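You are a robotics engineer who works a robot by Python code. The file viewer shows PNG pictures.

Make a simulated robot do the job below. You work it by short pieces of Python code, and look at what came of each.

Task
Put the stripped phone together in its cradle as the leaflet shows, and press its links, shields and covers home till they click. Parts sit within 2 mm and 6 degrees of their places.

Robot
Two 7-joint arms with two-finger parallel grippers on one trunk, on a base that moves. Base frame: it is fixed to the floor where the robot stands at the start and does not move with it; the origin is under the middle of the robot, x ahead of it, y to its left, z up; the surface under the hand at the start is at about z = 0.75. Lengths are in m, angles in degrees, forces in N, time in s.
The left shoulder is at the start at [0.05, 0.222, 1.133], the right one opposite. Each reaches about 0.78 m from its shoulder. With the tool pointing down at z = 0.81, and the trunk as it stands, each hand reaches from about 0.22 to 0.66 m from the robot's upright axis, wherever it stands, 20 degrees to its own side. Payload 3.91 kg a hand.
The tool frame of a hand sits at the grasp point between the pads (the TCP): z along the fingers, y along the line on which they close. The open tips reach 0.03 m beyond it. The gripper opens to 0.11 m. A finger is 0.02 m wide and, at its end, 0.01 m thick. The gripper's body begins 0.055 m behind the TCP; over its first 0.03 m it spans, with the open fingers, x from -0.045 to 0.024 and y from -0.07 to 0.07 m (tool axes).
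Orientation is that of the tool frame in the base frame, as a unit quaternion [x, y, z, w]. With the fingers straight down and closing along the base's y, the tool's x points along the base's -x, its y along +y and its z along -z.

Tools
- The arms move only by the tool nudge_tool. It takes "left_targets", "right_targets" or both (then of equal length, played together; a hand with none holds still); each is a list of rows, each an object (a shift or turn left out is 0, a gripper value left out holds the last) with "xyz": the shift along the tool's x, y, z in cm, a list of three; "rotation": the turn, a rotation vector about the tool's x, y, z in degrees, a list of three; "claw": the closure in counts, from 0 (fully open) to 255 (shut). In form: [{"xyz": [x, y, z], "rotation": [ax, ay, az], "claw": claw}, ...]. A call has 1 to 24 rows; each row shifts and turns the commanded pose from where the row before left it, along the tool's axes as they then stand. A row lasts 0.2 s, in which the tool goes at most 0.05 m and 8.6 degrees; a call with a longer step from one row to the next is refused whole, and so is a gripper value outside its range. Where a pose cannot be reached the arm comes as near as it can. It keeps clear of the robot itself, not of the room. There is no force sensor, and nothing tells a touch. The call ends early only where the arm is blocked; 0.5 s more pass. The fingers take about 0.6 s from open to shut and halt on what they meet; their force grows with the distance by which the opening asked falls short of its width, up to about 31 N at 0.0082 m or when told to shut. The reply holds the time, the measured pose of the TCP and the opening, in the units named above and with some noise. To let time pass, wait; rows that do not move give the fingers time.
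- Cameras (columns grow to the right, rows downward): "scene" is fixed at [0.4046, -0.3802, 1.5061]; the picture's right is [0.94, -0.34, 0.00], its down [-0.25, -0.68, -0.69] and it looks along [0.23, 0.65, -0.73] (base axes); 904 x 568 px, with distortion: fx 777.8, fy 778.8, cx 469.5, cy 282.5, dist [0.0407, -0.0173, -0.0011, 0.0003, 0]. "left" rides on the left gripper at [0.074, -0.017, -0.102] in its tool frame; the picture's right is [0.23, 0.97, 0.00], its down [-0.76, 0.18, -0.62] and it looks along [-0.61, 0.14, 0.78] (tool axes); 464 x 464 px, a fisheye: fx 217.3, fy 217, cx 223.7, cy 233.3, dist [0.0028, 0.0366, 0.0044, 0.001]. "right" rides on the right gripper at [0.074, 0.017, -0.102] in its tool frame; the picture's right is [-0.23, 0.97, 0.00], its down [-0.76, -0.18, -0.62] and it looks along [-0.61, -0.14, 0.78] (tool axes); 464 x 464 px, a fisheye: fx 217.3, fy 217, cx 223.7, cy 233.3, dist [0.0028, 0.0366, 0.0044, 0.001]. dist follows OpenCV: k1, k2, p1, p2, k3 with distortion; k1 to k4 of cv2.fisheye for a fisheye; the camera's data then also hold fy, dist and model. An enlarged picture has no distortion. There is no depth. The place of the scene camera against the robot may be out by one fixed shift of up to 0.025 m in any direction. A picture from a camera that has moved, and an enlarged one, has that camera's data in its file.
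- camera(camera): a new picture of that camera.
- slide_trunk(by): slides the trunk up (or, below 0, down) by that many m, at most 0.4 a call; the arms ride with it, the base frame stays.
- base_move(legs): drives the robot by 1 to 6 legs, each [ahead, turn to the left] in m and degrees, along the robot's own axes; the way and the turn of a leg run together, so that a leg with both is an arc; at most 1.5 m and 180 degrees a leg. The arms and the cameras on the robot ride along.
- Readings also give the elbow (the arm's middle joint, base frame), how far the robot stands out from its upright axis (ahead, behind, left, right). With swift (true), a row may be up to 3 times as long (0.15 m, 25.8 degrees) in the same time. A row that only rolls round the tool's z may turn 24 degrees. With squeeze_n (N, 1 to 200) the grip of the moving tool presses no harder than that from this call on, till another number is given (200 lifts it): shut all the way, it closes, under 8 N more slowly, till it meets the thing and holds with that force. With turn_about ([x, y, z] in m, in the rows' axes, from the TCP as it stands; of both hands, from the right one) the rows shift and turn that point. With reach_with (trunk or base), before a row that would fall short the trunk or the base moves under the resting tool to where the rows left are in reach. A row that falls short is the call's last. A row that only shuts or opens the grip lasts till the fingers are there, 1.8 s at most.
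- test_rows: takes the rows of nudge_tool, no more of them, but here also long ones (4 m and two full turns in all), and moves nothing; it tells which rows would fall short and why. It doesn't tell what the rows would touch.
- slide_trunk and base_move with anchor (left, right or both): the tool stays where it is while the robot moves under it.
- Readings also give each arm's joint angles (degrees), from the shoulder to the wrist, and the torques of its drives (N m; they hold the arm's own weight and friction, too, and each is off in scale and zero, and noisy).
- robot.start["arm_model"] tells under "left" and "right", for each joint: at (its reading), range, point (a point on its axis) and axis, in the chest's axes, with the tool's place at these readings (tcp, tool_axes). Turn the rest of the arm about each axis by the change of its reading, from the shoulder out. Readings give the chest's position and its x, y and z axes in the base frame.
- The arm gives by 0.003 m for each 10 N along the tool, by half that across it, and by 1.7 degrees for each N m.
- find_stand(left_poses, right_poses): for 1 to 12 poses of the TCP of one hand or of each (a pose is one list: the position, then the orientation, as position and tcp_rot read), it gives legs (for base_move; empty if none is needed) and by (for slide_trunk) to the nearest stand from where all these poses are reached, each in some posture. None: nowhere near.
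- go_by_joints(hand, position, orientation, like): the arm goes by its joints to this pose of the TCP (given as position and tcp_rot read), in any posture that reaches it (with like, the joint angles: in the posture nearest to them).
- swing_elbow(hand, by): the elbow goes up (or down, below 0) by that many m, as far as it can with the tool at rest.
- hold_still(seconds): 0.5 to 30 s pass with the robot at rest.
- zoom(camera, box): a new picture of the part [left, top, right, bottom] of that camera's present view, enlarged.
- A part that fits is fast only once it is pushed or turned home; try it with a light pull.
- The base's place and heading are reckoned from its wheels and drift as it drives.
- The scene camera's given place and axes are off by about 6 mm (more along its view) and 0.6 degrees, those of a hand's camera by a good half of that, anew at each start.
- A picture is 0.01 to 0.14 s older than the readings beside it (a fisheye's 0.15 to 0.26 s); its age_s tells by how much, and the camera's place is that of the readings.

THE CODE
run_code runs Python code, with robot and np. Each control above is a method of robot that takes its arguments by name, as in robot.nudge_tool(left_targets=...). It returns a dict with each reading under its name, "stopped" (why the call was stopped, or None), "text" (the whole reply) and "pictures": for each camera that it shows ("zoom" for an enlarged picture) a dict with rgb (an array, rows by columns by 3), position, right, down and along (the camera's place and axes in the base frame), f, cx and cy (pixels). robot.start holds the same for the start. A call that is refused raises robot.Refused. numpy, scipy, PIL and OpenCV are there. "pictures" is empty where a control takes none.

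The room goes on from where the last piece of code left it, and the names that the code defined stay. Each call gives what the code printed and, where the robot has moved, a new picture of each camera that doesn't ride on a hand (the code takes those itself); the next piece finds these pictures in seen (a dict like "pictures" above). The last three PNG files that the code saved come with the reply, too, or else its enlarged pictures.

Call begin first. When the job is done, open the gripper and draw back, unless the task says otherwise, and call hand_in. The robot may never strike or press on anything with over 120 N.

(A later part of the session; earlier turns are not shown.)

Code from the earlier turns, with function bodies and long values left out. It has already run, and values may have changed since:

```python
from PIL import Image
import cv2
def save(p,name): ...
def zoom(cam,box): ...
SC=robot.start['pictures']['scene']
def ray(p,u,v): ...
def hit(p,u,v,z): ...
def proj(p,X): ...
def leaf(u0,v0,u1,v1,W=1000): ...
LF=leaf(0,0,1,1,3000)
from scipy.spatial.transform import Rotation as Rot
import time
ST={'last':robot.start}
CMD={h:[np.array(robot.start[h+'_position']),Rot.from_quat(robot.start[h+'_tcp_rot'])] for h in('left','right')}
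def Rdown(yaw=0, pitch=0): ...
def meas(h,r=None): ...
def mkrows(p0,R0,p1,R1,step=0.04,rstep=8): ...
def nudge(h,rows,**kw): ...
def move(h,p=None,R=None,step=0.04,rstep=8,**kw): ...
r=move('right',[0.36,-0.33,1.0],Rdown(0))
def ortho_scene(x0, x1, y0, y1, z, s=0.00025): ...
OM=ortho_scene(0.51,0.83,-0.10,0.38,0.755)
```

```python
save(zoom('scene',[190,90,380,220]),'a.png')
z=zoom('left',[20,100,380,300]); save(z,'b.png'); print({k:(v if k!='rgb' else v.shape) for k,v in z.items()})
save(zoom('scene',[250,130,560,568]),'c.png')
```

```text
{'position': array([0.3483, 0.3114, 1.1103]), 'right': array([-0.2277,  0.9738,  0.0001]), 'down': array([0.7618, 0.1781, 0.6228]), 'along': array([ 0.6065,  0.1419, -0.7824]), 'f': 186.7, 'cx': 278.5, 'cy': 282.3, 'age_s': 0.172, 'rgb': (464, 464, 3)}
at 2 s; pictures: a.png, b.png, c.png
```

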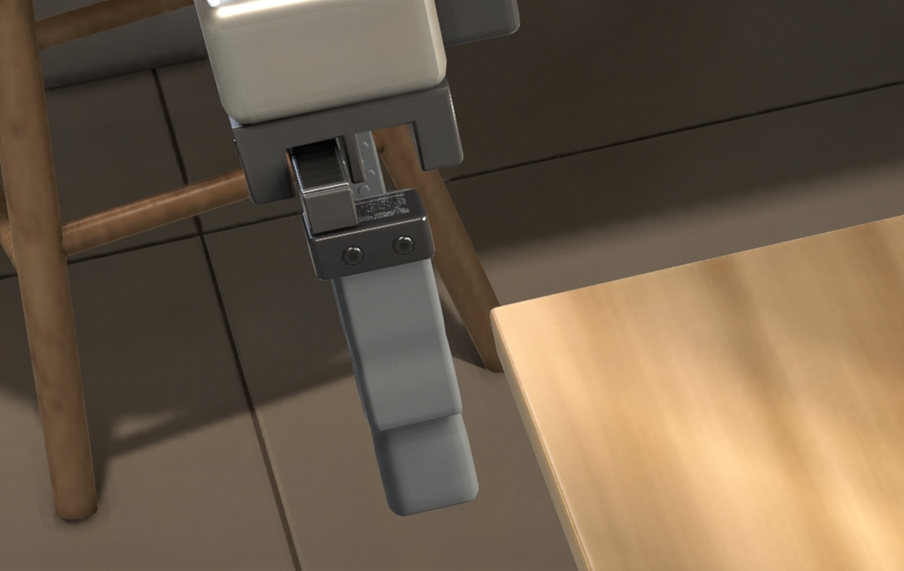

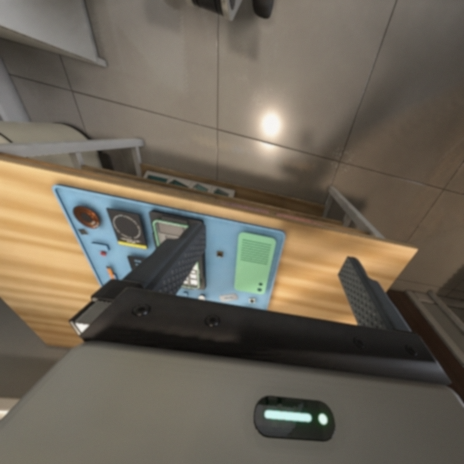

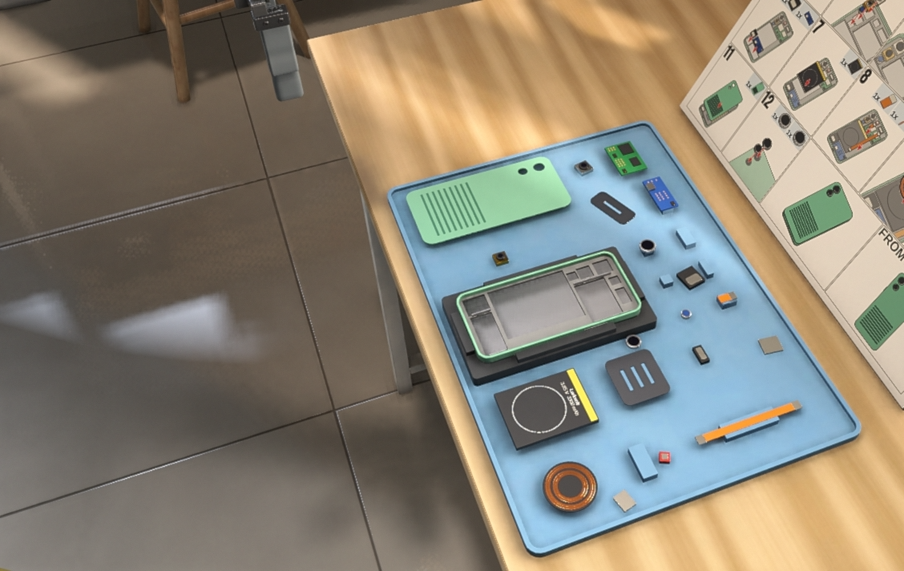

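```python
def cam(c): return robot.camera(camera=c)['pictures'][c]
def up(p,k=2): return cv2.resize(p['rgb'] if isinstance(p,dict) else p,None,fx=k,fy=k,interpolation=cv2.INTER_CUBIC)
def sv(im,name): Image.fromarray(im).save(name)
pr=cam('right'); pl=cam('left')
sv(np.hstack([up(pl),up(pr)]),'a.png')
z=zoom('left',[70,100,210,160]); sv(up(z),'b.png')
q=Rdown(0).as_quat().tolist()
poses=[[0.79,0.33,0.785]+q,[0.79,0.0,0.785]+q,[0.55,-0.03,0.785]+q,[0.55,0.33,0.785]+q]
print(robot.find_stand(left_poses=poses)['text'])
print(robot.find_stand(right_poses=poses)['text'])
```

```text
legs: [[0.225, 0.0], [0.0, -30.0]]
by: 0.0
legs: [[0.0, 53.1], [0.375, 0.0], [0.0, -23.1]]
by: -0.1
at 2 s; pictures: scene, a.png, b.png
```

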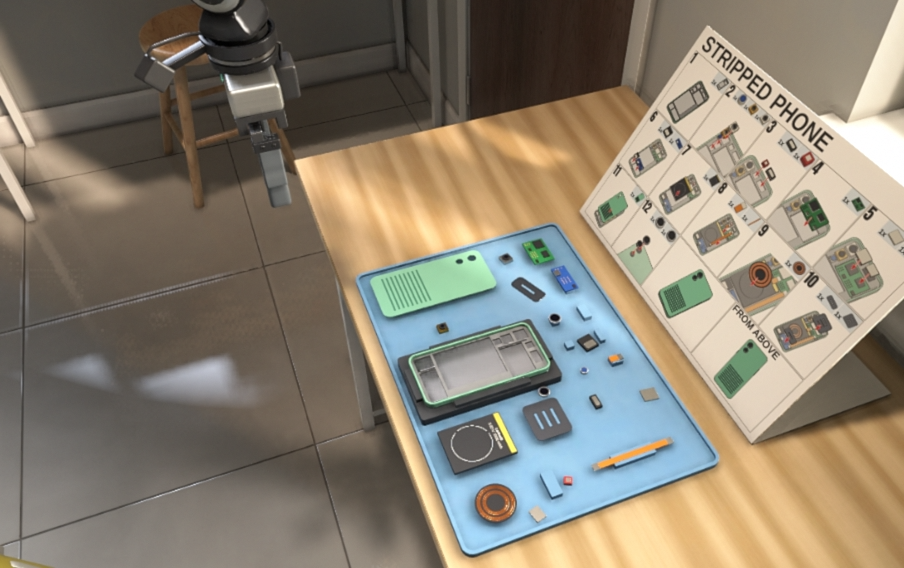

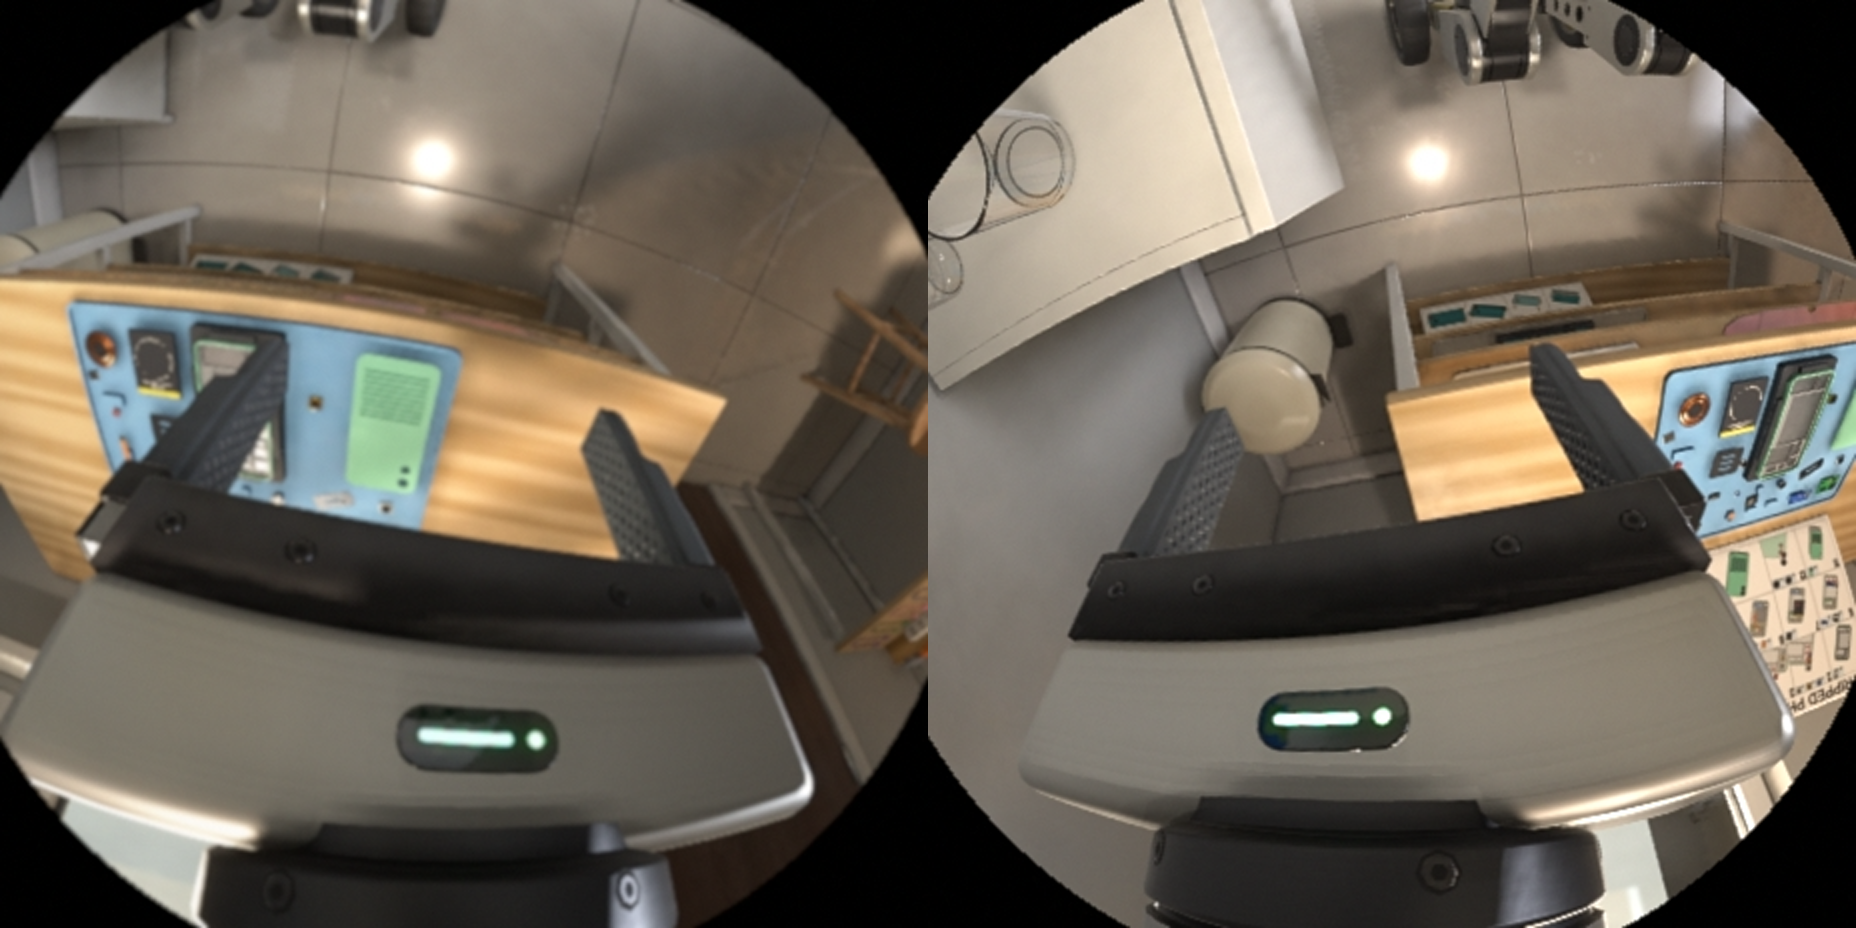

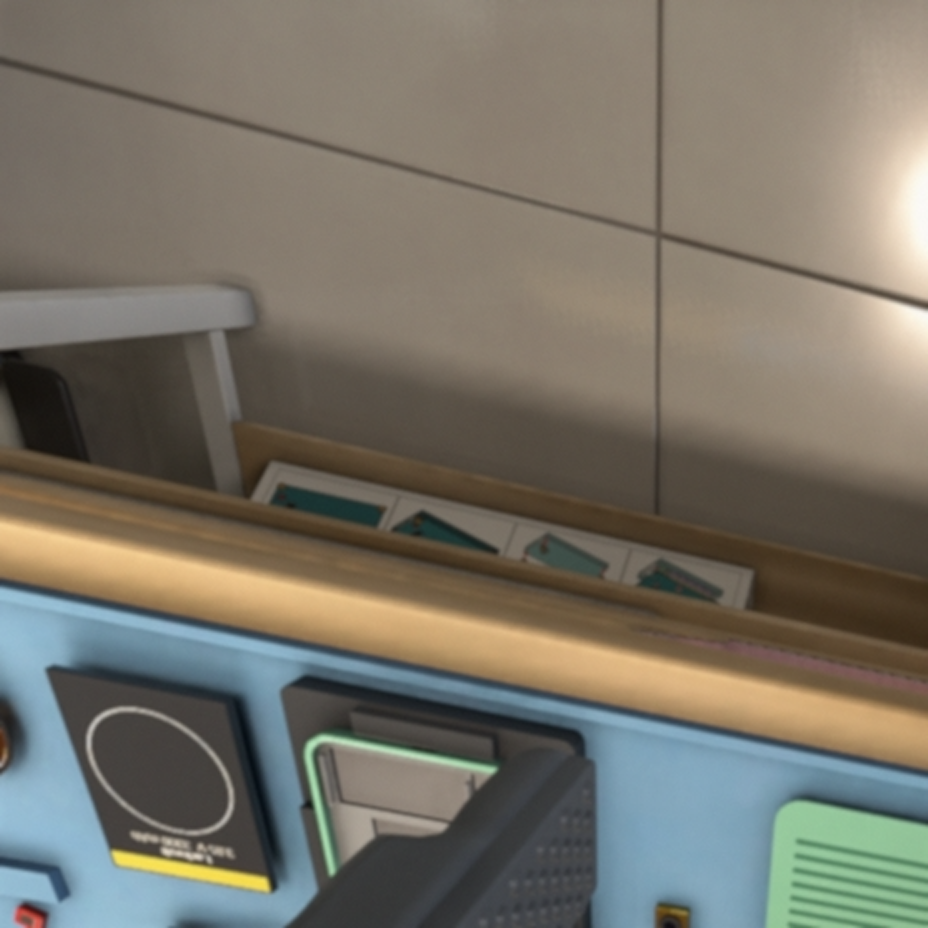

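```python
def tri(obs):
    A=np.zeros((3,3));b=np.zeros(3)
    for p,u,v in obs:
        d=ray(p,u,v);M=np.eye(3)-np.outer(d,d);A+=M;b+=M@np.array(p['position'])
    X=np.linalg.solve(A,b)
    return X,[float(np.linalg.norm(np.cross(ray(p,u,v),X-p['position']))) for p,u,v in obs]
print('left knee',tri([(pl,170,17),(pr,(1655-928)/2,36)]))
print('right knee',tri([(pl,105,11),(pr,(1500-928)/2,40)]))
print('wheel',hit(pl,212,17,0.08),hit(pr,(1412-928)/2,32,0.08))
print('counter foot',hit(pr,(1345-928)/2,94,0))
for z in (0.7,0.8,0.9):print('counter top',z,hit(pr,(1277-928)/2,114,z),hit(pr,(1178-928)/2,2,z))
print('legs',hit(pl,98,104,0),hit(pl,280,133,0),hit(pr,(1393-928)/2,133,0),hit(pr,(1727-928)/2,113,0))
print('shelf corner',tri([(pl,97,124),(pr,(1408-928)/2,293/2)]))
print('table corner',hit(pr,(1388-928)/2,395/2,0.75),hit(pl,725/2,200,0.75))
sv(np.hstack([up(zoom('right',[200,0,420,70])),up(zoom('right',[225,110,345,230]))]),'a.png')
```

```text
left knee (array([0.1808, 0.1246, 0.4405]), [0.0010072423480421491, 0.0010072423480421615])
right knee (array([ 0.1679, -0.0982,  0.3865]), [0.007814265500362447, 0.007814265500362417])
wheel [0.0614 0.1955 0.08  ] [ 0.0685 -0.1843  0.08  ]
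counter foot [ 0.3061 -0.3893  0.    ]
counter top 0.7 [ 0.3106 -0.4093  0.7   ] [ 0.0912 -0.4329  0.7   ]
counter top 0.8 [ 0.304  -0.3857  0.8   ] [ 0.1391 -0.4034  0.8   ]
counter top 0.9 [ 0.2973 -0.362   0.9   ] [ 0.187  -0.3739  0.9   ]
legs [ 0.5208 -0.3185  0.    ] [0.504  0.6437 0.    ] [ 0.5253 -0.3213  0.    ] [0.517  0.6582 0.    ]
shelf corner (array([ 0.6079, -0.3001,  0.0352]), [0.013489298088625968, 0.013489298088625873])
table corner [ 0.478  -0.3459  0.75  ] [0.4701 0.6471 0.75  ]
at 2 s; pictures: a.png
```

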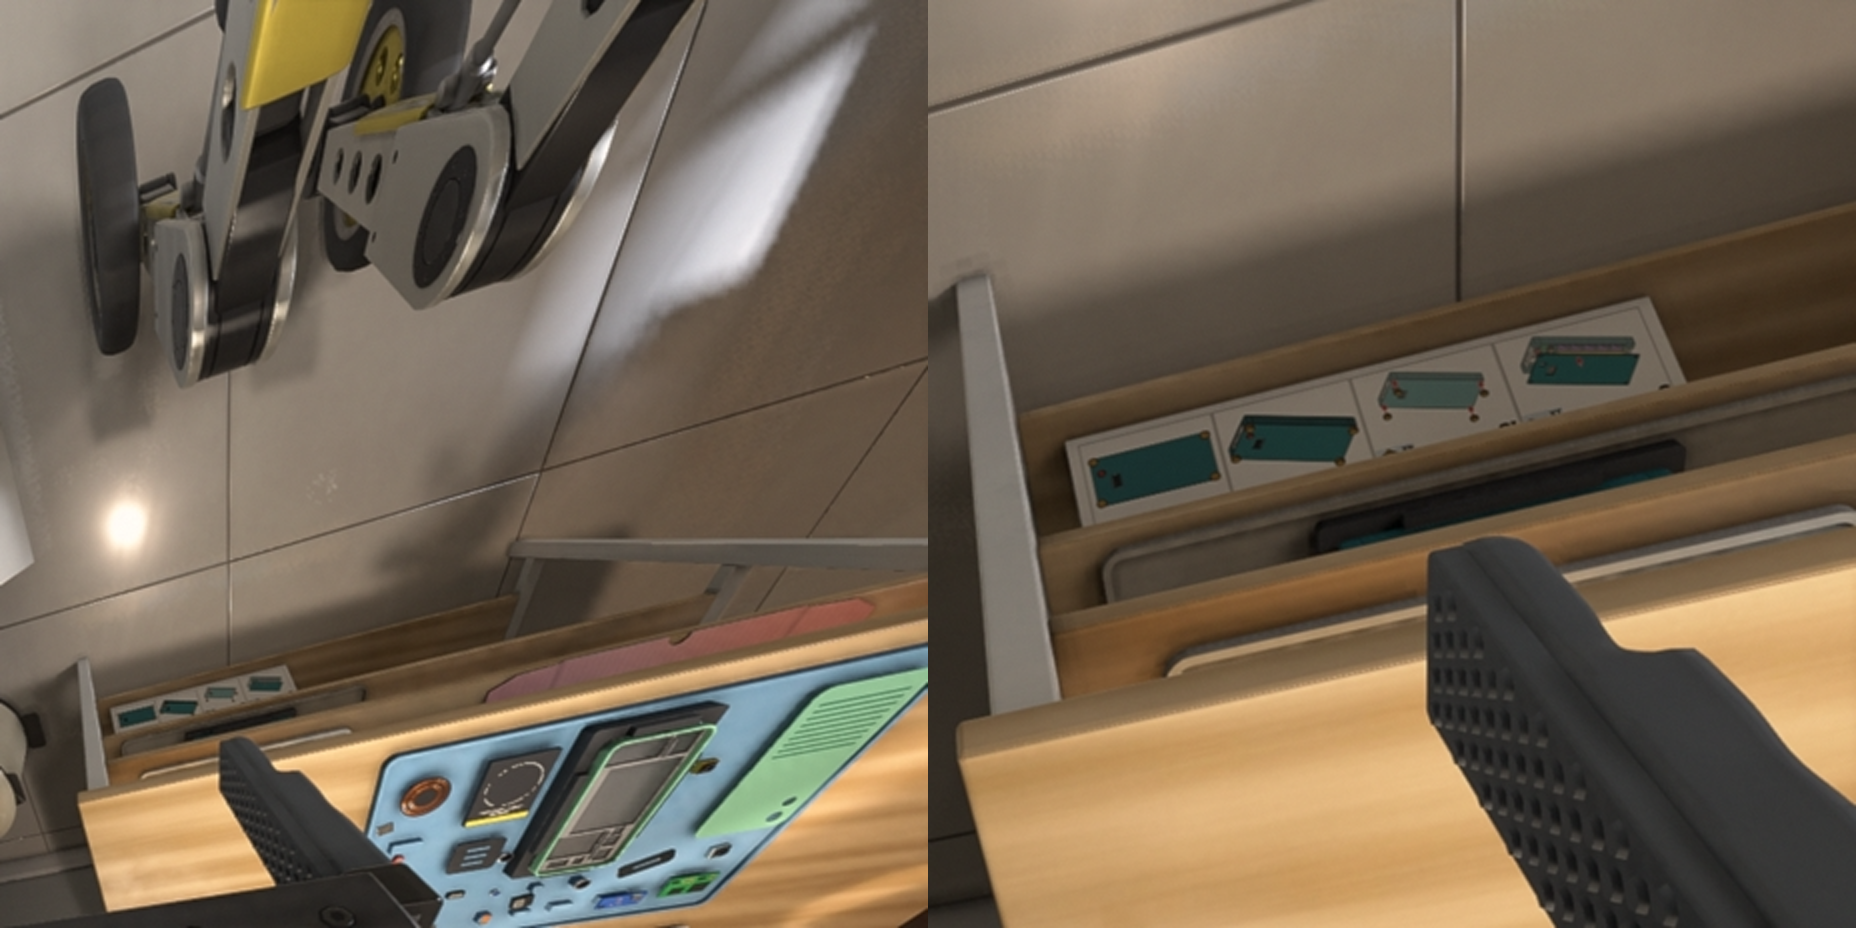

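```python
print('wall foot',hit(pr,(1200-928)/2,262/2,0),hit(pr,(1228-928)/2,345/2,0),hit(pr,(1285-928)/2,470/2,0))
AM=robot.start['arm_model']
def fk(h,q):
    m=AM[h]; T=np.eye(4); pts=[]
    for i in range(7):
        a=np.array(m['axis'][i]);a/=np.linalg.norm(a);p=np.array(m['point'][i])
        pts.append(T[:3,:3]@p+T[:3,3])
        Rm=Rot.from_rotvec(a*np.radians(q[i]-m['at'][i])).as_matrix()
        E=np.eye(4);E[:3,:3]=Rm;E[:3,3]=p-Rm@p
        T=T@E
    return T[:3,:3]@np.array(m['tcp'])+T[:3,3], T[:3,:3]@np.array(m['tool_axes']).T, pts
from scipy.optimize import least_squares
def ik(h,p,R,q0,w=1e-5):
    rg=np.array(AM[h]['range']); lo=rg[:,0]+3;hi=rg[:,1]-3
    def f(q):
        pp,RR,_=fk(h,q)
        return np.r_[(pp-p),0.2*Rot.from_matrix(RR@R.as_matrix().T).as_rotvec(),w*(q-q0)]
    s=least_squares(f,np.clip(q0,lo+.1,hi-.1),bounds=(lo,hi))
    return s.x,np.linalg.norm(s.fun[:6])
q0=np.array(AM['left']['at'])
for dx,hd in [(0.26,0),(0.26,-20)]:
    print(dx,hd)
    Rb=Rot.from_euler('z',hd,degrees=True)
    for P in [(0.79,0.05),(0.76,0.31),(0.72,-0.02),(0.56,-0.02),(0.6,0.305),(0.68,0.16),(0.54,0.15)]:
        for yaw in (0,-90):
            p=Rb.inv().apply(np.array([P[0]-dx,P[1],0.785-1.133]))
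            q,e=ik('left',p,Rb.inv()*Rdown(yaw),q0)
            print(P,yaw,q.round(0),round(e,4),fk('left',q)[2][3].round(2))
```

```text
wall foot [ 0.3766 -0.7982  0.    ] [ 0.6233 -0.8117  0.    ] [ 1.0867 -0.8033  0.    ]
0.26 0
(0.79, 0.05) 0 [-63. 144.  38. 109.  99. -30.  61.] 0.1715 [0.28 0.39 0.1 ]
(0.79, 0.05) -90 [-63. 144.  38. 109.  99. -30. -29.] 0.1715 [0.28 0.39 0.1 ]
(0.76, 0.31) 0 [-63. 144.  17.  92. 122. -32.  26.] 0.05 [0.28 0.39 0.09]
(0.76, 0.31) -90 [-63. 144.  17.  92. 122. -32. -64.] 0.05 [0.28 0.39 0.09]
(0.72, -0.02) 0 [-63. 144.  42. 118.  93. -30.  74.] 0.1895 [0.28 0.39 0.1 ]
(0.72, -0.02) -90 [-63. 144.  42. 118.  93. -30. -16.] 0.1895 [0.28 0.39 0.1 ]
(0.56, -0.02) 0 [-63. 144.  41. 135.  80. -32.  95.] 0.1622 [0.28 0.39 0.1 ]
(0.56, -0.02) -90 [-63. 144.  41. 135.  80. -32.   5.] 0.1622 [0.28 0.39 0.1 ]
(0.6, 0.305) 0 [-63. 131.  17. 117.  83. -36.  60.] 0.0 [0.24 0.44 0.07]
(0.6, 0.305) -90 [-63. 131.  18. 117.  83. -37. -30.] 0.0 [0.24 0.44 0.07]
(0.68, 0.16) 0 [-63. 144.  29. 114.  94. -33.  65.] 0.0702 [0.28 0.39 0.1 ]
(0.68, 0.16) -90 [-63. 144.  29. 114.  94. -33. -25.] 0.0702 [0.28 0.39 0.1 ]
(0.54, 0.15) 0 [-63. 144.  26. 135.  69. -35.  96.] 0.0522 [0.28 0.39 0.1 ]
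(0.54, 0.15) -90 [-63. 144.  26. 135.  69. -35.   6.] 0.0522 [0.28 0.39 0.1 ]
0.26 -20
(0.79, 0.05) 0 [-63. 144.  25. 102. 108. -32.  65.] 0.0639 [0.28 0.39 0.1 ]
(0.79, 0.05) -90 [-63. 144.  25. 102. 108. -32. -25.] 0.0639 [0.28 0.39 0.1 ]
(0.76, 0.31) 0 [-60. 110.  19.  95.  99. -46.  35.] 0.0 [0.16 0.5  0.04]
(0.76, 0.31) -90 [-62. 109.  22.  95.  97. -48. -54.] 0.0 [0.15 0.5  0.03]
(0.72, -0.02) 0 [-63. 144.  32. 113.  95. -33.  84.] 0.0877 [0.28 0.39 0.1 ]
(0.72, -0.02) -90 [-63. 144.  32. 113.  95. -33.  -6.] 0.0877 [0.28 0.39 0.1 ]
(0.56, -0.02) 0 [-63. 144.  32. 135.  74. -34. 115.] 0.0923 [0.28 0.39 0.1 ]
(0.56, -0.02) -90 [-63. 144.  32. 135.  74. -34.  25.] 0.0923 [0.28 0.39 0.1 ]
(0.6, 0.305) 0 [-63.  66.  33. 128.  61. -73.  44.] 0.0 [-0.04  0.5  -0.07]
(0.6, 0.305) -90 [-63.  66.  33. 128.  61. -73. -46.] 0.0 [-0.04  0.5  -0.06]
(0.68, 0.16) 0 [-63. 135.  17. 118.  83. -35.  83.] 0.0 [0.25 0.43 0.08]
(0.68, 0.16) -90 [-63. 135.  16. 118.  83. -34.  -7.] 0.0 [0.25 0.43 0.08]
(0.54, 0.15) 0 [-63. 144.   8. 141.  44. -33. 133.] 0.0148 [0.27 0.39 0.09]
(0.54, 0.15) -90 [-63. 144.   8. 141.  44. -33.  43.] 0.0147 [0.27 0.4  0.09]
at 2 s; pictures: none, as the robot has not moved
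```

```python
def margin(h,q):
    rg=np.array(AM[h]['range']); return np.minimum(q-rg[:,0],rg[:,1]-q)
rng=np.random.default_rng(0)
rg=np.array(AM['left']['range'])
p=np.array([0.68-0.27,0.16,0.785-1.133])
sols=[]
for i in range(40):
    q,e=ik('left',p,Rdown(-45),rng.uniform(rg[:,0],rg[:,1]),w=1e-6)
    if e<1e-4: sols.append(q)
sols.sort(key=lambda q:-margin('left',q).min())
for q in sols[:14]: print(q.round(0),margin('left',q).min().round(),fk('left',q)[2][3].round(2))
```

```text
[ 71.  41. -96. 102.  72. -75.  20.] 40.0 [ 0.27  0.4  -0.08]
[  81.   39. -109.  102.   77.  -67.   22.] 38.0 [ 0.29  0.4  -0.04]
[ 47.  38. -65. 102.  57. -93.  11.] 22.0 [ 0.24  0.39 -0.16]
[ 40.  34. -55. 102.  51. -99.   7.] 16.0 [ 0.22  0.38 -0.19]
[  91.   35. -123.  102.  -96.   58. -156.] 16.0 [ 0.3   0.38 -0.  ]
[  91.   35. -123.  102.  -96.   58. -156.] 16.0 [ 0.3   0.38 -0.  ]
[  68.   41.  -92.  102. -110.   78. -161.] 11.0 [ 0.27  0.4  -0.09]
[  62.   41.  -85.  102. -113.   82. -163.] 9.0 [ 0.26  0.4  -0.11]
[  25.   21.  -32.  102.   32. -112.   -8.] 3.0 [ 0.19  0.32 -0.25]
[  47.   38.  -65.  102. -123.   93. -169.] 3.0 [ 0.24  0.39 -0.16]
[  25.   20.  -31.  102.   31. -112.   -8.] 3.0 [ 0.18  0.31 -0.25]
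[  25.   20.  -31.  102.   31. -112.   -8.] 3.0 [ 0.18  0.31 -0.25]
[  25.   20.  -31.  102.   31. -112.   -8.] 3.0 [ 0.18  0.31 -0.25]
at 2 s; pictures: none, as the robot has not moved
```

```python
def gbj(h,p,R,like):
    r=robot.go_by_joints(hand=h,position=list(map(float,p)),orientation=R.as_quat().tolist(),like=list(map(float,like)))
    ST['last']=r; CMD[h]=[np.array(p,float),R]
    return r
q,e=ik('left',np.array([0.40,0.25,0.98-1.133]),Rdown(-45),np.array([81,39,-109,102,77,-67,22.]))
print(q,e)
r=gbj('left',[0.40,0.25,0.98],Rdown(-45),q)
print(r['text'])
```

```text
[101.8289  59.9712 -97.0186 113.8852  96.7057 -90.5787   8.5883] 1.2454295074600945e-06
time_s: 7.0
left_position: [0.3996, 0.2485, 0.9797]
left_tcp_rot: [0.383, 0.924, -0.001, 0.0]
left_width: 0.1099
left_joint angles: [97.5, 60.2, -92.1, 113.9, 95.3, -92.3, 8.6]
left_joint torques: [10.18, 0.12, 5.95, -1.09, -0.04, -0.11, 0.04]
left_elbow: [0.2163, 0.4711, 1.1563]
right_position: [0.3604, -0.3308, 1.0007]
right_tcp_rot: [0.001, 1.0, 0.001, 0.0]
right_width: 0.1098
right_joint angles: [86.4, 76.6, -74.7, 118.8, -85.0, 100.7, -137.4]
right_joint torques: [7.74, 0.17, 4.72, -0.87, -0.01, -0.16, -0.11]
right_elbow: [0.1362, -0.5078, 1.1375]
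trunk travel left (down, up): [-0.375, 0.107]
robot x, y, heading: [-0.0011, -0.0019, -0.2]
stands out: [0.458, 0.293, 0.533, 0.572]
chest position: [0.0001, 0.0001, 1.1355]
chest axes: [[1.0, 0.0, -0.0001], [0.0, 1.0, 0.0], [0.0001, 0.0, 1.0]]
at 7 s; pictures: scene
```

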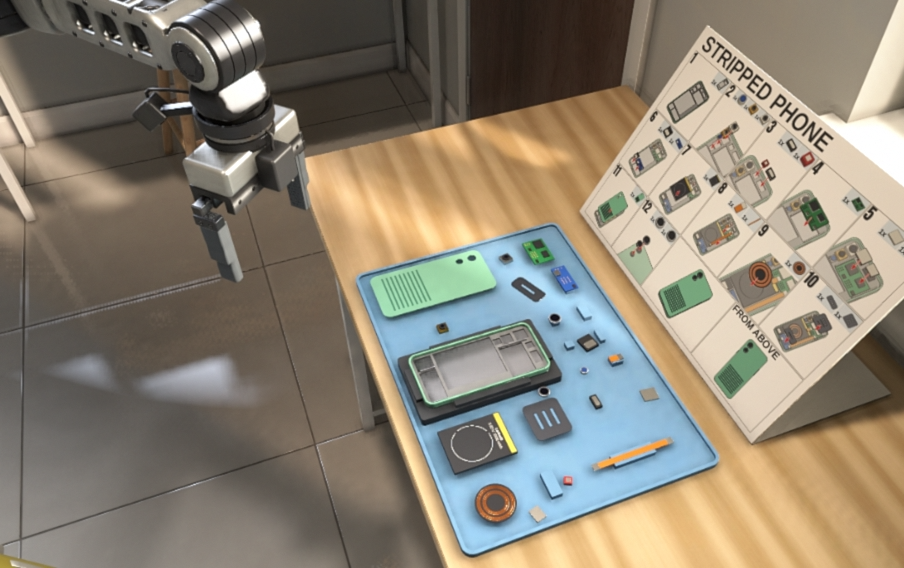

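```python
r=robot.base_move(legs=[[0.25,0]]); ST['last']=r
print(r['text'])
for h in CMD: CMD[h]=list(meas(h))
pl=cam('left');pr=cam('right')
sv(np.hstack([up(pl),up(pr)]),'a.png')
```

```text
time_s: 9.0
left_position: [0.6464, 0.2494, 0.979]
left_tcp_rot: [0.384, 0.923, -0.002, 0.0]
left_width: 0.1099
left_joint angles: [97.4, 60.2, -92.1, 113.9, 95.2, -92.3, 8.7]
left_joint torques: [10.76, 0.19, 5.85, -1.42, 0.03, -0.01, -0.02]
left_elbow: [0.4611, 0.4707, 1.1551]
right_position: [0.604, -0.33, 1.0009]
right_tcp_rot: [0.002, 1.0, 0.0, 0.0]
right_width: 0.1098
right_joint angles: [86.4, 76.6, -74.7, 118.8, -85.0, 100.7, -137.4]
right_joint torques: [8.17, 0.78, 5.4, -0.74, 0.0, -0.1, -0.1]
right_elbow: [0.3825, -0.5053, 1.1337]
trunk travel left (down, up): [-0.378, 0.105]
robot x, y, heading: [0.2468, -0.0016, -0.0]
stands out: [0.457, 0.293, 0.533, 0.572]
chest position: [0.2452, 0.0005, 1.1359]
chest axes: [[1.0, -0.0032, -0.0002], [0.0032, 1.0, 0.0], [0.0002, 0.0, 1.0]]
at 9 s; pictures: scene, a.png
```

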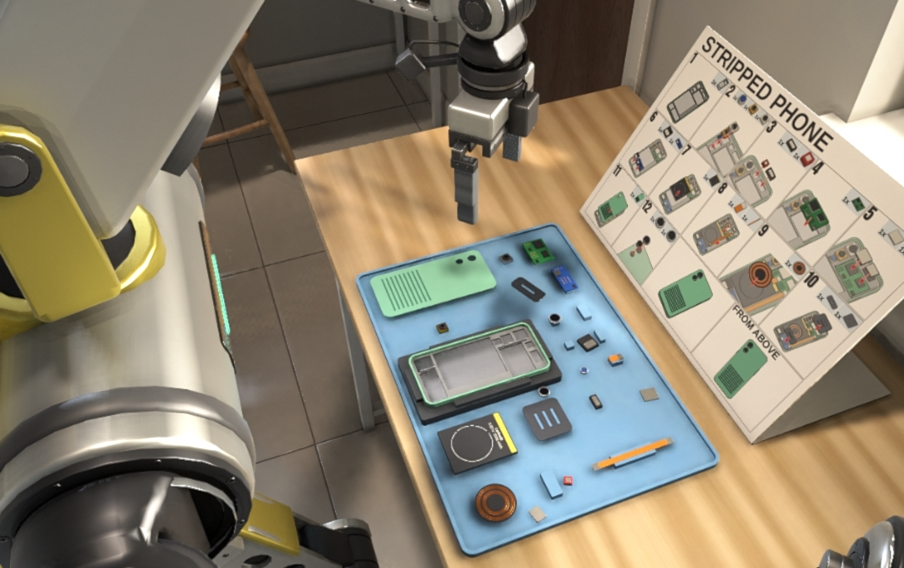

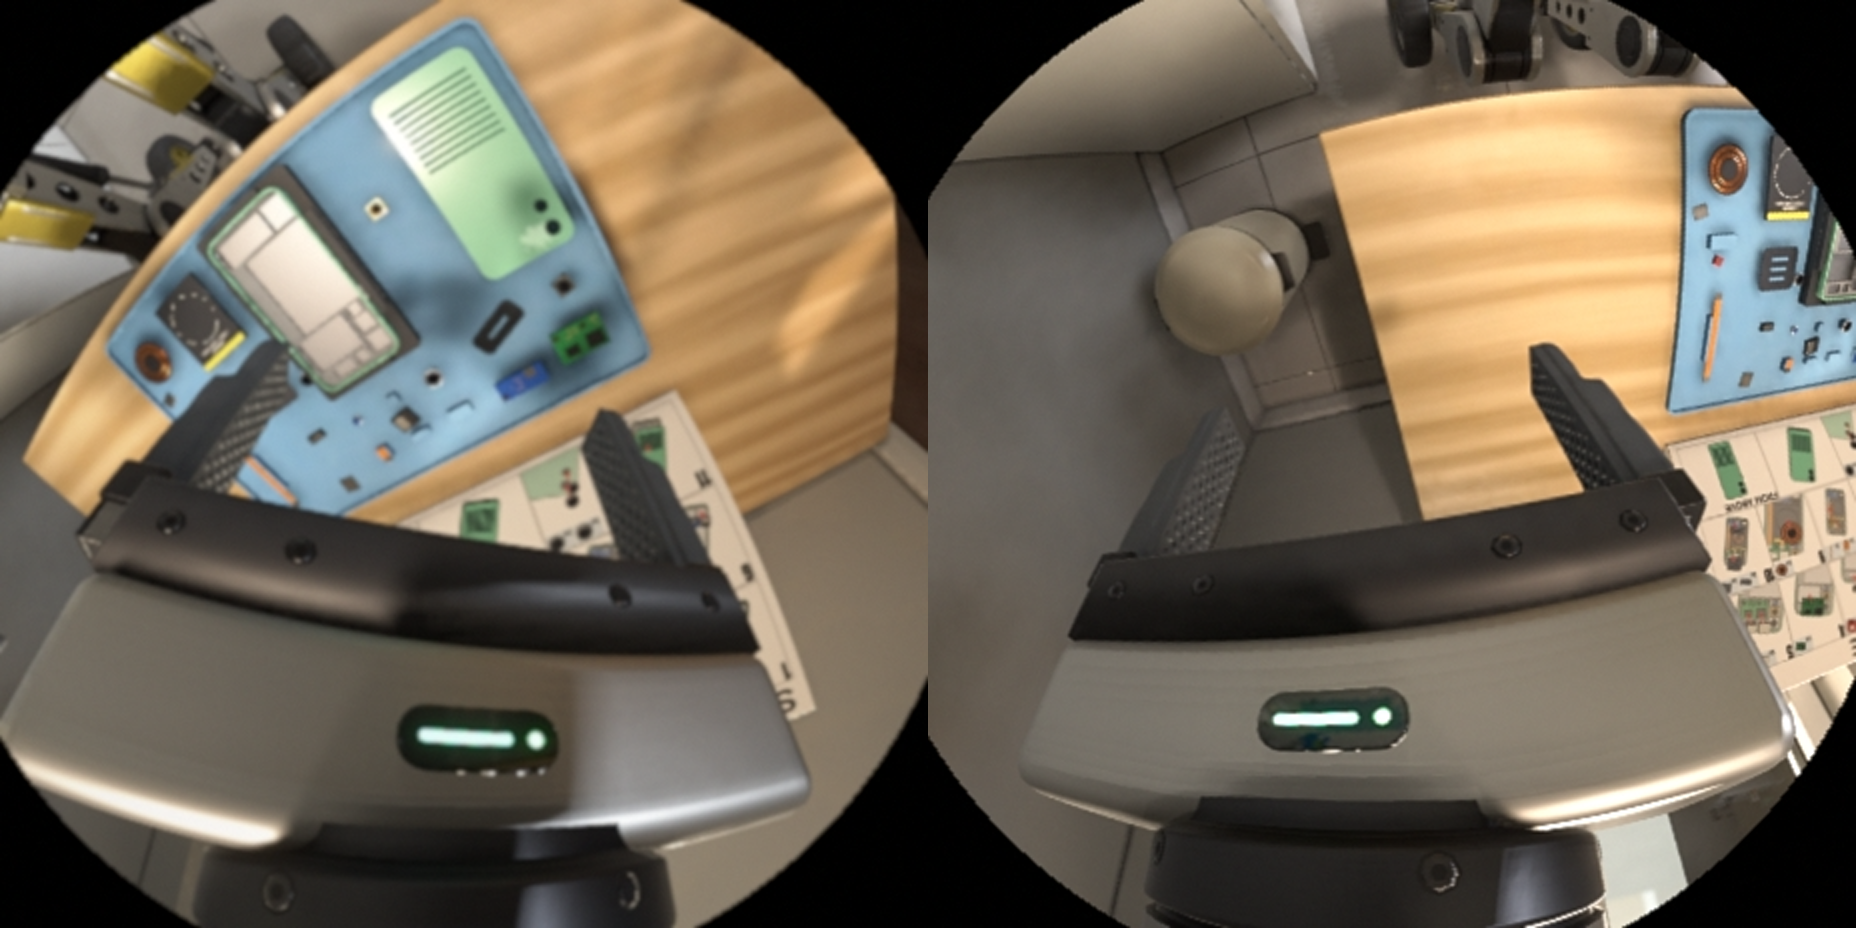

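```python
def test(h,p,R):
    p0,R0=CMD[h]
    row={'xyz':(R0.inv().apply(np.array(p)-p0)*100).tolist(),'rotation':np.degrees((R0.inv()*R).as_rotvec()).tolist()}
    return robot.test_rows(**{h+'_targets':[row]})['text']
for P in [(0.79,0.05),(0.76,0.31),(0.725,-0.02),(0.56,-0.02),(0.6,0.305),(0.54,0.15)]:
    for yaw in (0,-90):
        print(P,yaw,test('left',[*P,0.785],Rdown(yaw)))
r=robot.camera(camera='left'); print(r['text']); print(r.keys())
for i in range(6):
    r=robot.hold_still(seconds=0.5); print(r['left_position'],r['left_tcp_rot'],r['left_width'],r['left_joint angles'],r['chest position'],r['left_joint torques'])
for i in range(4):
    p=cam('left'); print(p['position'],p['right'],p['along'])
```

```text
(0.79, 0.05) 0 every row is in reach
(0.79, 0.05) -90 every row is in reach
(0.76, 0.31) 0 every row is in reach
(0.76, 0.31) -90 every row is in reach
(0.725, -0.02) 0 every row is in reach
(0.725, -0.02) -90 every row is in reach
(0.56, -0.02) 0 every row is in reach
(0.56, -0.02) -90 every row is in reach
(0.6, 0.305) 0 every row is in reach
(0.6, 0.305) -90 every row is in reach
(0.54, 0.15) 0 every row is in reach
(0.54, 0.15) -90 every row is in reach
taken
dict_keys(['stopped', 'text', 'taken', 'pictures'])
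[0.6468, 0.2494, 0.9792] [0.384, 0.923, -0.002, 0.0] 0.1099 [97.4, 60.2, -92.1, 113.9, 95.2, -92.3, 8.7] [0.2456, 0.0004, 1.1359] [10.53, 0.07, 6.0, -1.54, 0.04, -0.03, -0.01]
[0.6469, 0.2495, 0.9792] [0.384, 0.923, -0.002, 0.0] 0.1099 [97.4, 60.2, -92.1, 113.9, 95.2, -92.3, 8.7] [0.2457, 0.0004, 1.1359] [10.57, -0.24, 5.99, -1.42, 0.01, -0.04, 0.0]
[0.6469, 0.2495, 0.9791] [0.384, 0.923, -0.002, 0.0] 0.1099 [97.4, 60.2, -92.1, 113.9, 95.2, -92.3, 8.7] [0.2456, 0.0004, 1.1359] [10.54, -0.49, 5.76, -1.48, 0.04, -0.01, -0.02]
[0.6469, 0.2494, 0.9792] [0.384, 0.923, -0.002, 0.0] 0.1099 [97.4, 60.2, -92.1, 113.9, 95.2, -92.3, 8.7] [0.2456, 0.0004, 1.1359] [10.61, -0.4, 5.87, -1.49, 0.05, -0.04, -0.01]
[0.6469, 0.2494, 0.9792] [0.384, 0.923, -0.002, 0.0] 0.1099 [97.4, 60.2, -92.1, 113.9, 95.2, -92.3, 8.7] [0.2456, 0.0004, 1.1359] [10.58, -0.29, 5.99, -1.57, 0.07, -0.03, 0.0]
[0.6469, 0.2494, 0.9792] [0.384, 0.923, -0.002, 0.0] 0.1099 [97.4, 60.2, -92.1, 113.9, 95.2, -92.3, 8.7] [0.2456, 0.0004, 1.1359] [10.58, -0.32, 5.78, -1.48, 0.04, -0.01, 0.0]
[0.5829 0.2899 1.0817] [ 0.5298  0.8481 -0.0015] [ 0.5293 -0.3319 -0.7808]
[0.5829 0.2899 1.0817] [ 0.5298  0.8481 -0.0015] [ 0.5293 -0.3319 -0.7808]
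[0.5829 0.2899 1.0817] [ 0.5298  0.8481 -0.0015] [ 0.5293 -0.3319 -0.7808]
[0.5829 0.2899 1.0817] [ 0.5298  0.8481 -0.0015] [ 0.5293 -0.3319 -0.7808]
at 12 s; pictures: scene
```

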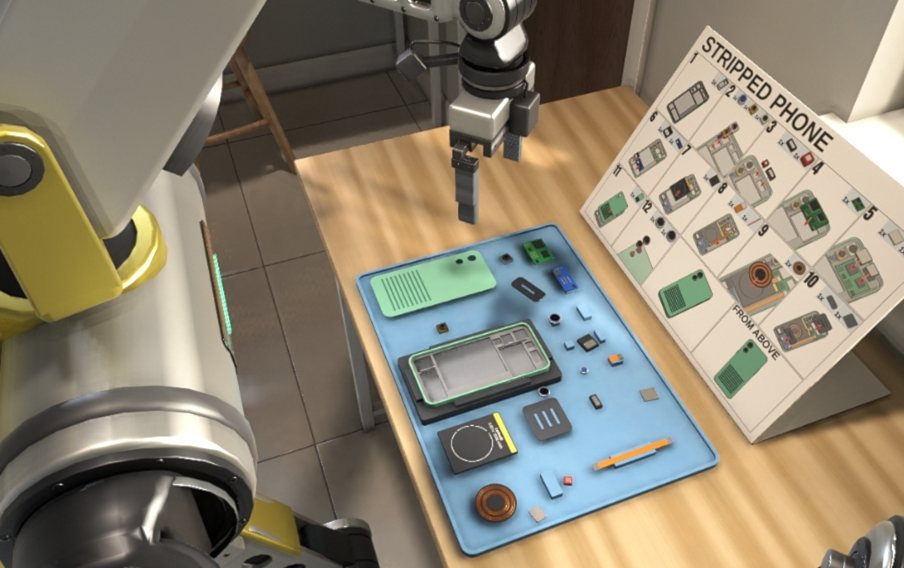

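```python
# nominal camera mount (tool frame) -> tool pose at fine resolution from a picture
def camR(p): 
    M=np.array([p['right'],p['down'],p['along']]).T
    return Rot.from_matrix(M)
pl=cam('left'); r=robot.hold_still(seconds=0.5); ST['last']=r
P,R=meas('left')
print(R.inv().apply(pl['position']-P),(R.inv()*camR(pl)).as_matrix())
LASTP={}
def zoom_at(c,X,half=None,base=None):
    # raw zoom centred on (nominal) point X
    if c=='scene':
        b=SC; u,v=proj(b,X); hw=half or 75; hh=hw*568/904
        u=np.clip(u,hw,904-hw);v=np.clip(v,hh,568-hh)
        return zoom(c,[int(u-hw),int(v-hh),int(u+hw),int(v+hh)])
    b=base or cam(c); u,v=proj(b,X); hw=half or 38
    u=np.clip(u,hw,464-hw);v=np.clip(v,hw,464-hw)
    return zoom(c,[int(u-hw),int(v-hw),int(u+hw),int(v+hw)])
def claw(h,c,**kw):
    return nudge(h,[{'claw':int(c)}],**kw)
t=time.time()
r=claw('left',255,squeeze_n=10); print(r['left_width'],r['time_s'],time.time()-t)
t=time.time()
r=move('left',[0.63,0.23,0.86],Rdown(-90)); print(r['text'],time.time()-t)
t=time.time()
P,R=meas('left'); tip=P+R.apply([0,0,0.03])
zl=zoom_at('left',tip); zs=zoom_at('scene',tip); print(time.time()-t)
sv(up(zl),'a.png'); save(zs,'b.png'); sv(up(cam('left')),'c.png')
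print(proj(zl,tip),proj(zs,tip),zl['f'])
```

```text
[ 0.0737 -0.0172 -0.1026] [[ 0.2282 -0.761  -0.6074]
 [ 0.9736  0.1768  0.1443]
 [-0.0025 -0.6243  0.7812]]
0.0288 18.1 3.7902212142944336
time_s: 19.9
left_position: [0.6312, 0.2293, 0.862]
left_tcp_rot: [0.709, 0.706, 0.0, 0.001]
left_width: 0.0002
left_joint angles: [86.1, 57.8, -101.4, 116.3, 81.6, -77.7, -30.4]
left_joint torques: [10.39, 1.28, 5.87, -0.03, -0.04, 0.02, 0.07]
left_elbow: [0.4717, 0.4606, 1.115]
right_position: [0.6044, -0.3302, 1.0014]
right_tcp_rot: [0.002, 1.0, 0.0, 0.0]
right_width: 0.1098
right_joint angles: [87.0, 76.4, -74.3, 118.6, -84.5, 101.5, -137.3]
right_joint torques: [8.13, -0.37, 4.87, -1.25, -0.05, -0.17, -0.15]
right_elbow: [0.3835, -0.5062, 1.1319]
left joints allow a turn about the tool's z of: [140.0, -200.0]
trunk travel left (down, up): [-0.378, 0.105]
robot x, y, heading: [0.2462, -0.0016, -0.0]
stands out: [0.44, 0.293, 0.528, 0.572]
chest position: [0.2461, -0.0006, 1.1303]
chest axes: [[1.0, -0.0032, 0.0001], [0.0032, 1.0, 0.0], [-0.0001, 0.0, 1.0]] 1.751065731048584
14.396720886230469
[232.4307 242.0038] [457.7119 289.3656] 1269.2
at 20 s; pictures: scene, a.png, b.png, c.png
```

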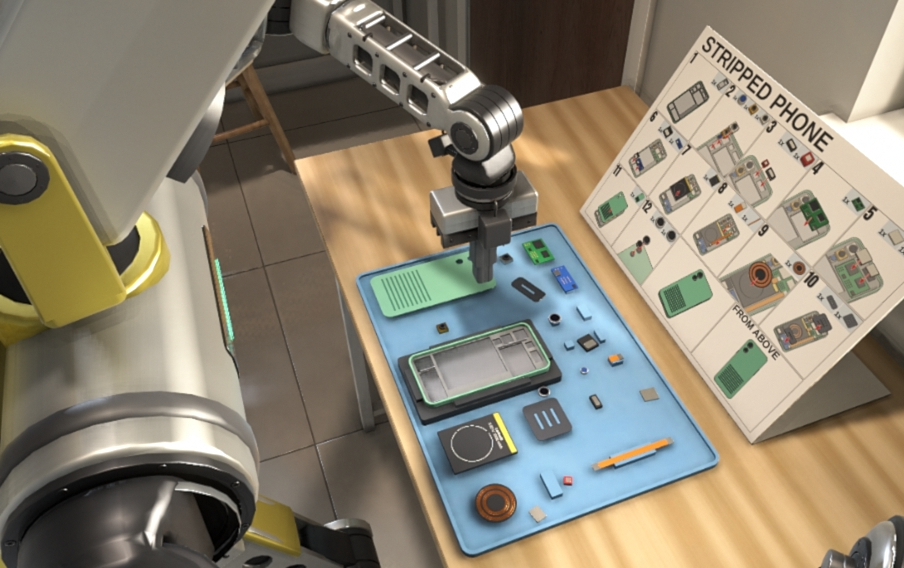

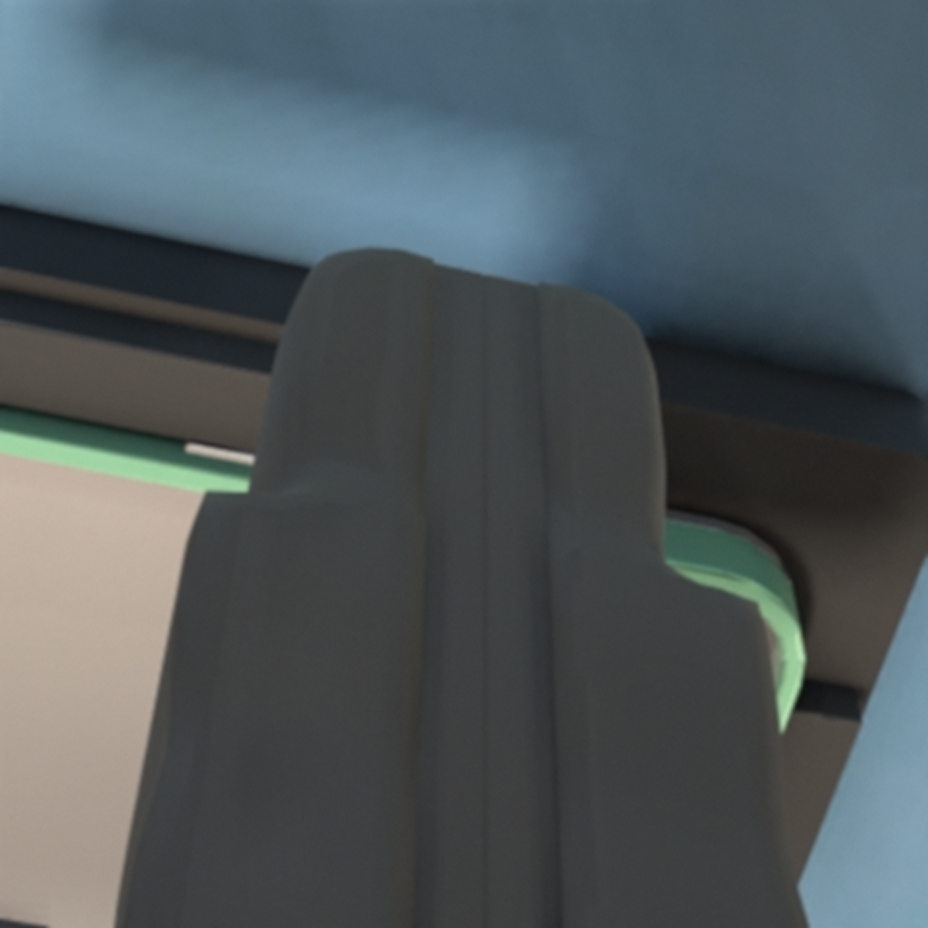

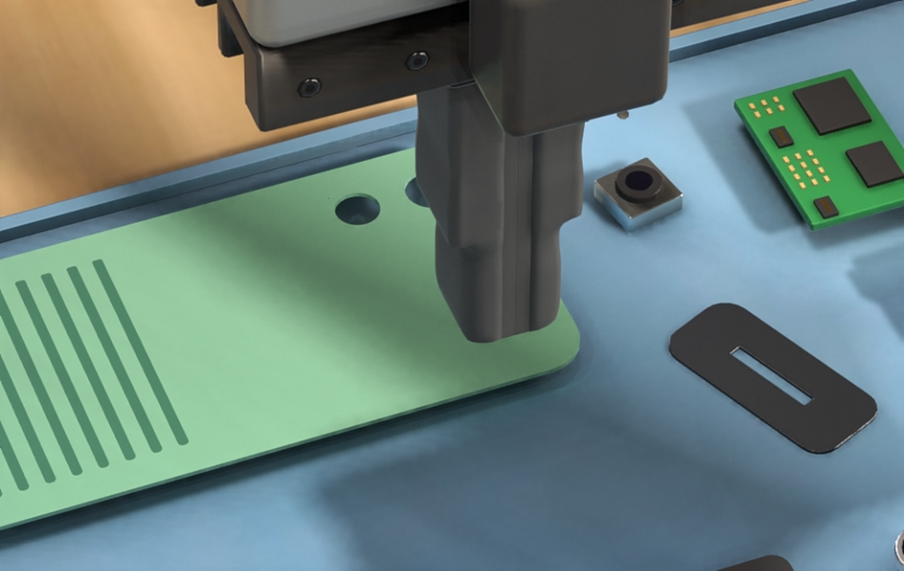

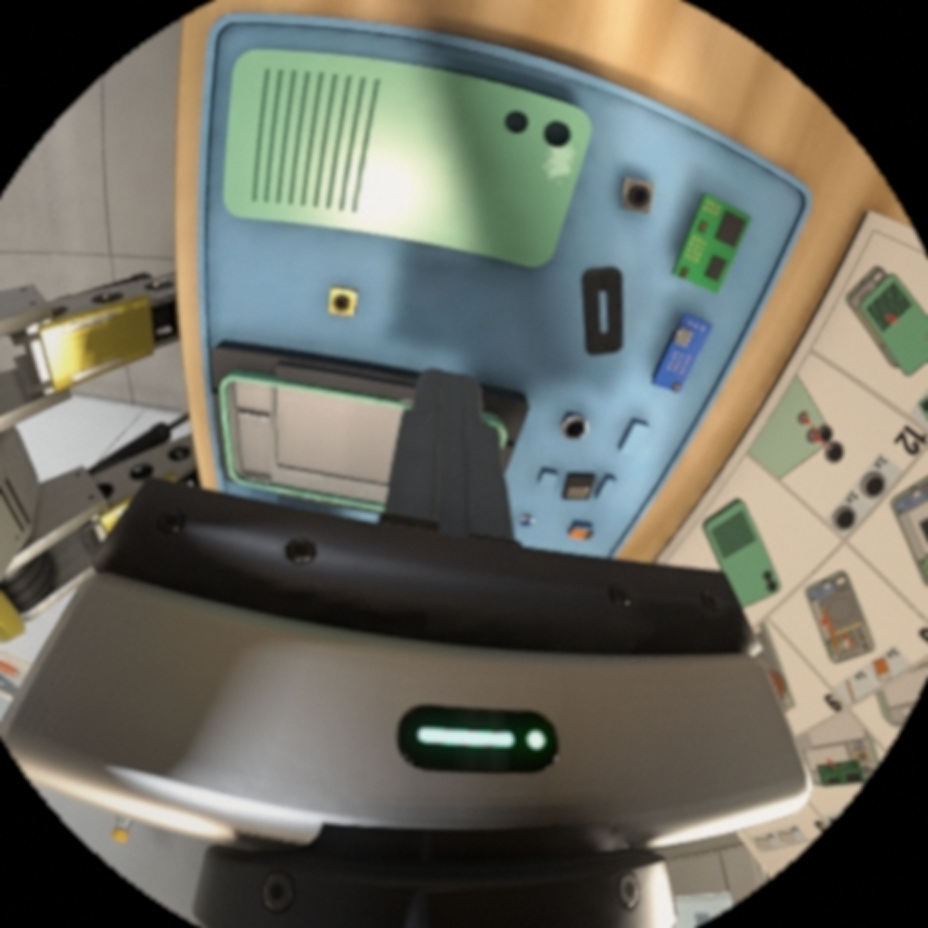

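```python
def show(r,h='left'): print(r['time_s'],r[h+'_position'],r[h+'_tcp_rot'],r[h+'_width'],r['chest position'])
for i in range(3): show(robot.hold_still(seconds=0.5))
print('zero rows')
for i in range(2): show(nudge('left',[{'xyz':[0,0,0]}]))
for ax in range(3):
    for s in (0.03,0.03,0.03,-0.03,-0.03,-0.03):
        d=[0,0,0];d[ax]=s
        show(nudge('left',[{'xyz':d}]))
    print()
```

```text
20.4 [0.6312, 0.2293, 0.8617] [0.708, 0.707, 0.0, 0.001] 0.0002 [0.2461, -0.0005, 1.1304]
20.9 [0.6312, 0.2293, 0.8617] [0.707, 0.707, 0.0, 0.001] 0.0002 [0.2461, -0.0006, 1.1304]
21.4 [0.6312, 0.2292, 0.8617] [0.708, 0.707, 0.0, 0.001] 0.0002 [0.2461, -0.0006, 1.1304]
zero rows
21.6 [0.6312, 0.2293, 0.8617] [0.708, 0.707, 0.0, 0.001] 0.0002 [0.2461, -0.0006, 1.1304]
21.9 [0.6312, 0.2292, 0.8617] [0.708, 0.707, 0.0, 0.001] 0.0002 [0.2461, -0.0006, 1.1304]
22.2 [0.6312, 0.2292, 0.8617] [0.708, 0.707, 0.0, 0.001] 0.0002 [0.2461, -0.0006, 1.1304]
22.6 [0.6316, 0.2316, 0.8616] [0.708, 0.707, 0.0, 0.001] 0.0002 [0.2461, -0.0005, 1.1304]
22.9 [0.6317, 0.2316, 0.8616] [0.708, 0.707, 0.0, 0.001] 0.0002 [0.2461, -0.0006, 1.1304]
23.2 [0.6316, 0.2316, 0.8616] [0.707, 0.707, 0.0, 0.001] 0.0002 [0.2461, -0.0006, 1.1304]
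23.5 [0.6316, 0.2316, 0.8616] [0.707, 0.707, 0.0, 0.001] 0.0002 [0.2461, -0.0006, 1.1304]
23.9 [0.6307, 0.2312, 0.8613] [0.707, 0.707, 0.0, 0.001] 0.0002 [0.2461, -0.0006, 1.1304]

24.4 [0.6308, 0.2299, 0.8612] [0.707, 0.707, 0.0, 0.001] 0.0002 [0.2462, -0.0006, 1.1304]
24.7 [0.6308, 0.2298, 0.8612] [0.708, 0.707, 0.0, 0.001] 0.0002 [0.2461, -0.0005, 1.1304]
25.0 [0.6308, 0.2298, 0.8612] [0.708, 0.707, 0.0, 0.001] 0.0002 [0.2461, -0.0006, 1.1304]
25.3 [0.6308, 0.2298, 0.8613] [0.708, 0.707, 0.0, 0.001] 0.0002 [0.2461, -0.0006, 1.1304]
25.6 [0.6308, 0.2299, 0.8613] [0.708, 0.707, 0.0, 0.001] 0.0002 [0.2461, -0.0006, 1.1304]
25.9 [0.6308, 0.2299, 0.8613] [0.707, 0.707, 0.0, 0.001] 0.0002 [0.2461, -0.0006, 1.1304]

26.3 [0.6304, 0.2294, 0.8605] [0.708, 0.707, 0.0, 0.001] 0.0002 [0.2461, -0.0005, 1.1304]
26.7 [0.6309, 0.2307, 0.8603] [0.707, 0.707, 0.0, 0.001] 0.0002 [0.2461, -0.0005, 1.1304]
27.0 [0.6309, 0.2306, 0.8602] [0.707, 0.707, 0.0, 0.001] 0.0002 [0.2461, -0.0006, 1.1304]
27.3 [0.6309, 0.2306, 0.8603] [0.707, 0.707, 0.0, 0.001] 0.0002 [0.2461, -0.0006, 1.1304]
27.6 [0.6309, 0.2305, 0.8603] [0.708, 0.707, 0.0, 0.001] 0.0002 [0.2461, -0.0006, 1.1304]
28.1 [0.631, 0.2292, 0.8621] [0.708, 0.707, 0.0, 0.001] 0.0002 [0.2461, -0.0006, 1.1304]
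at 28 s; pictures: scene
```

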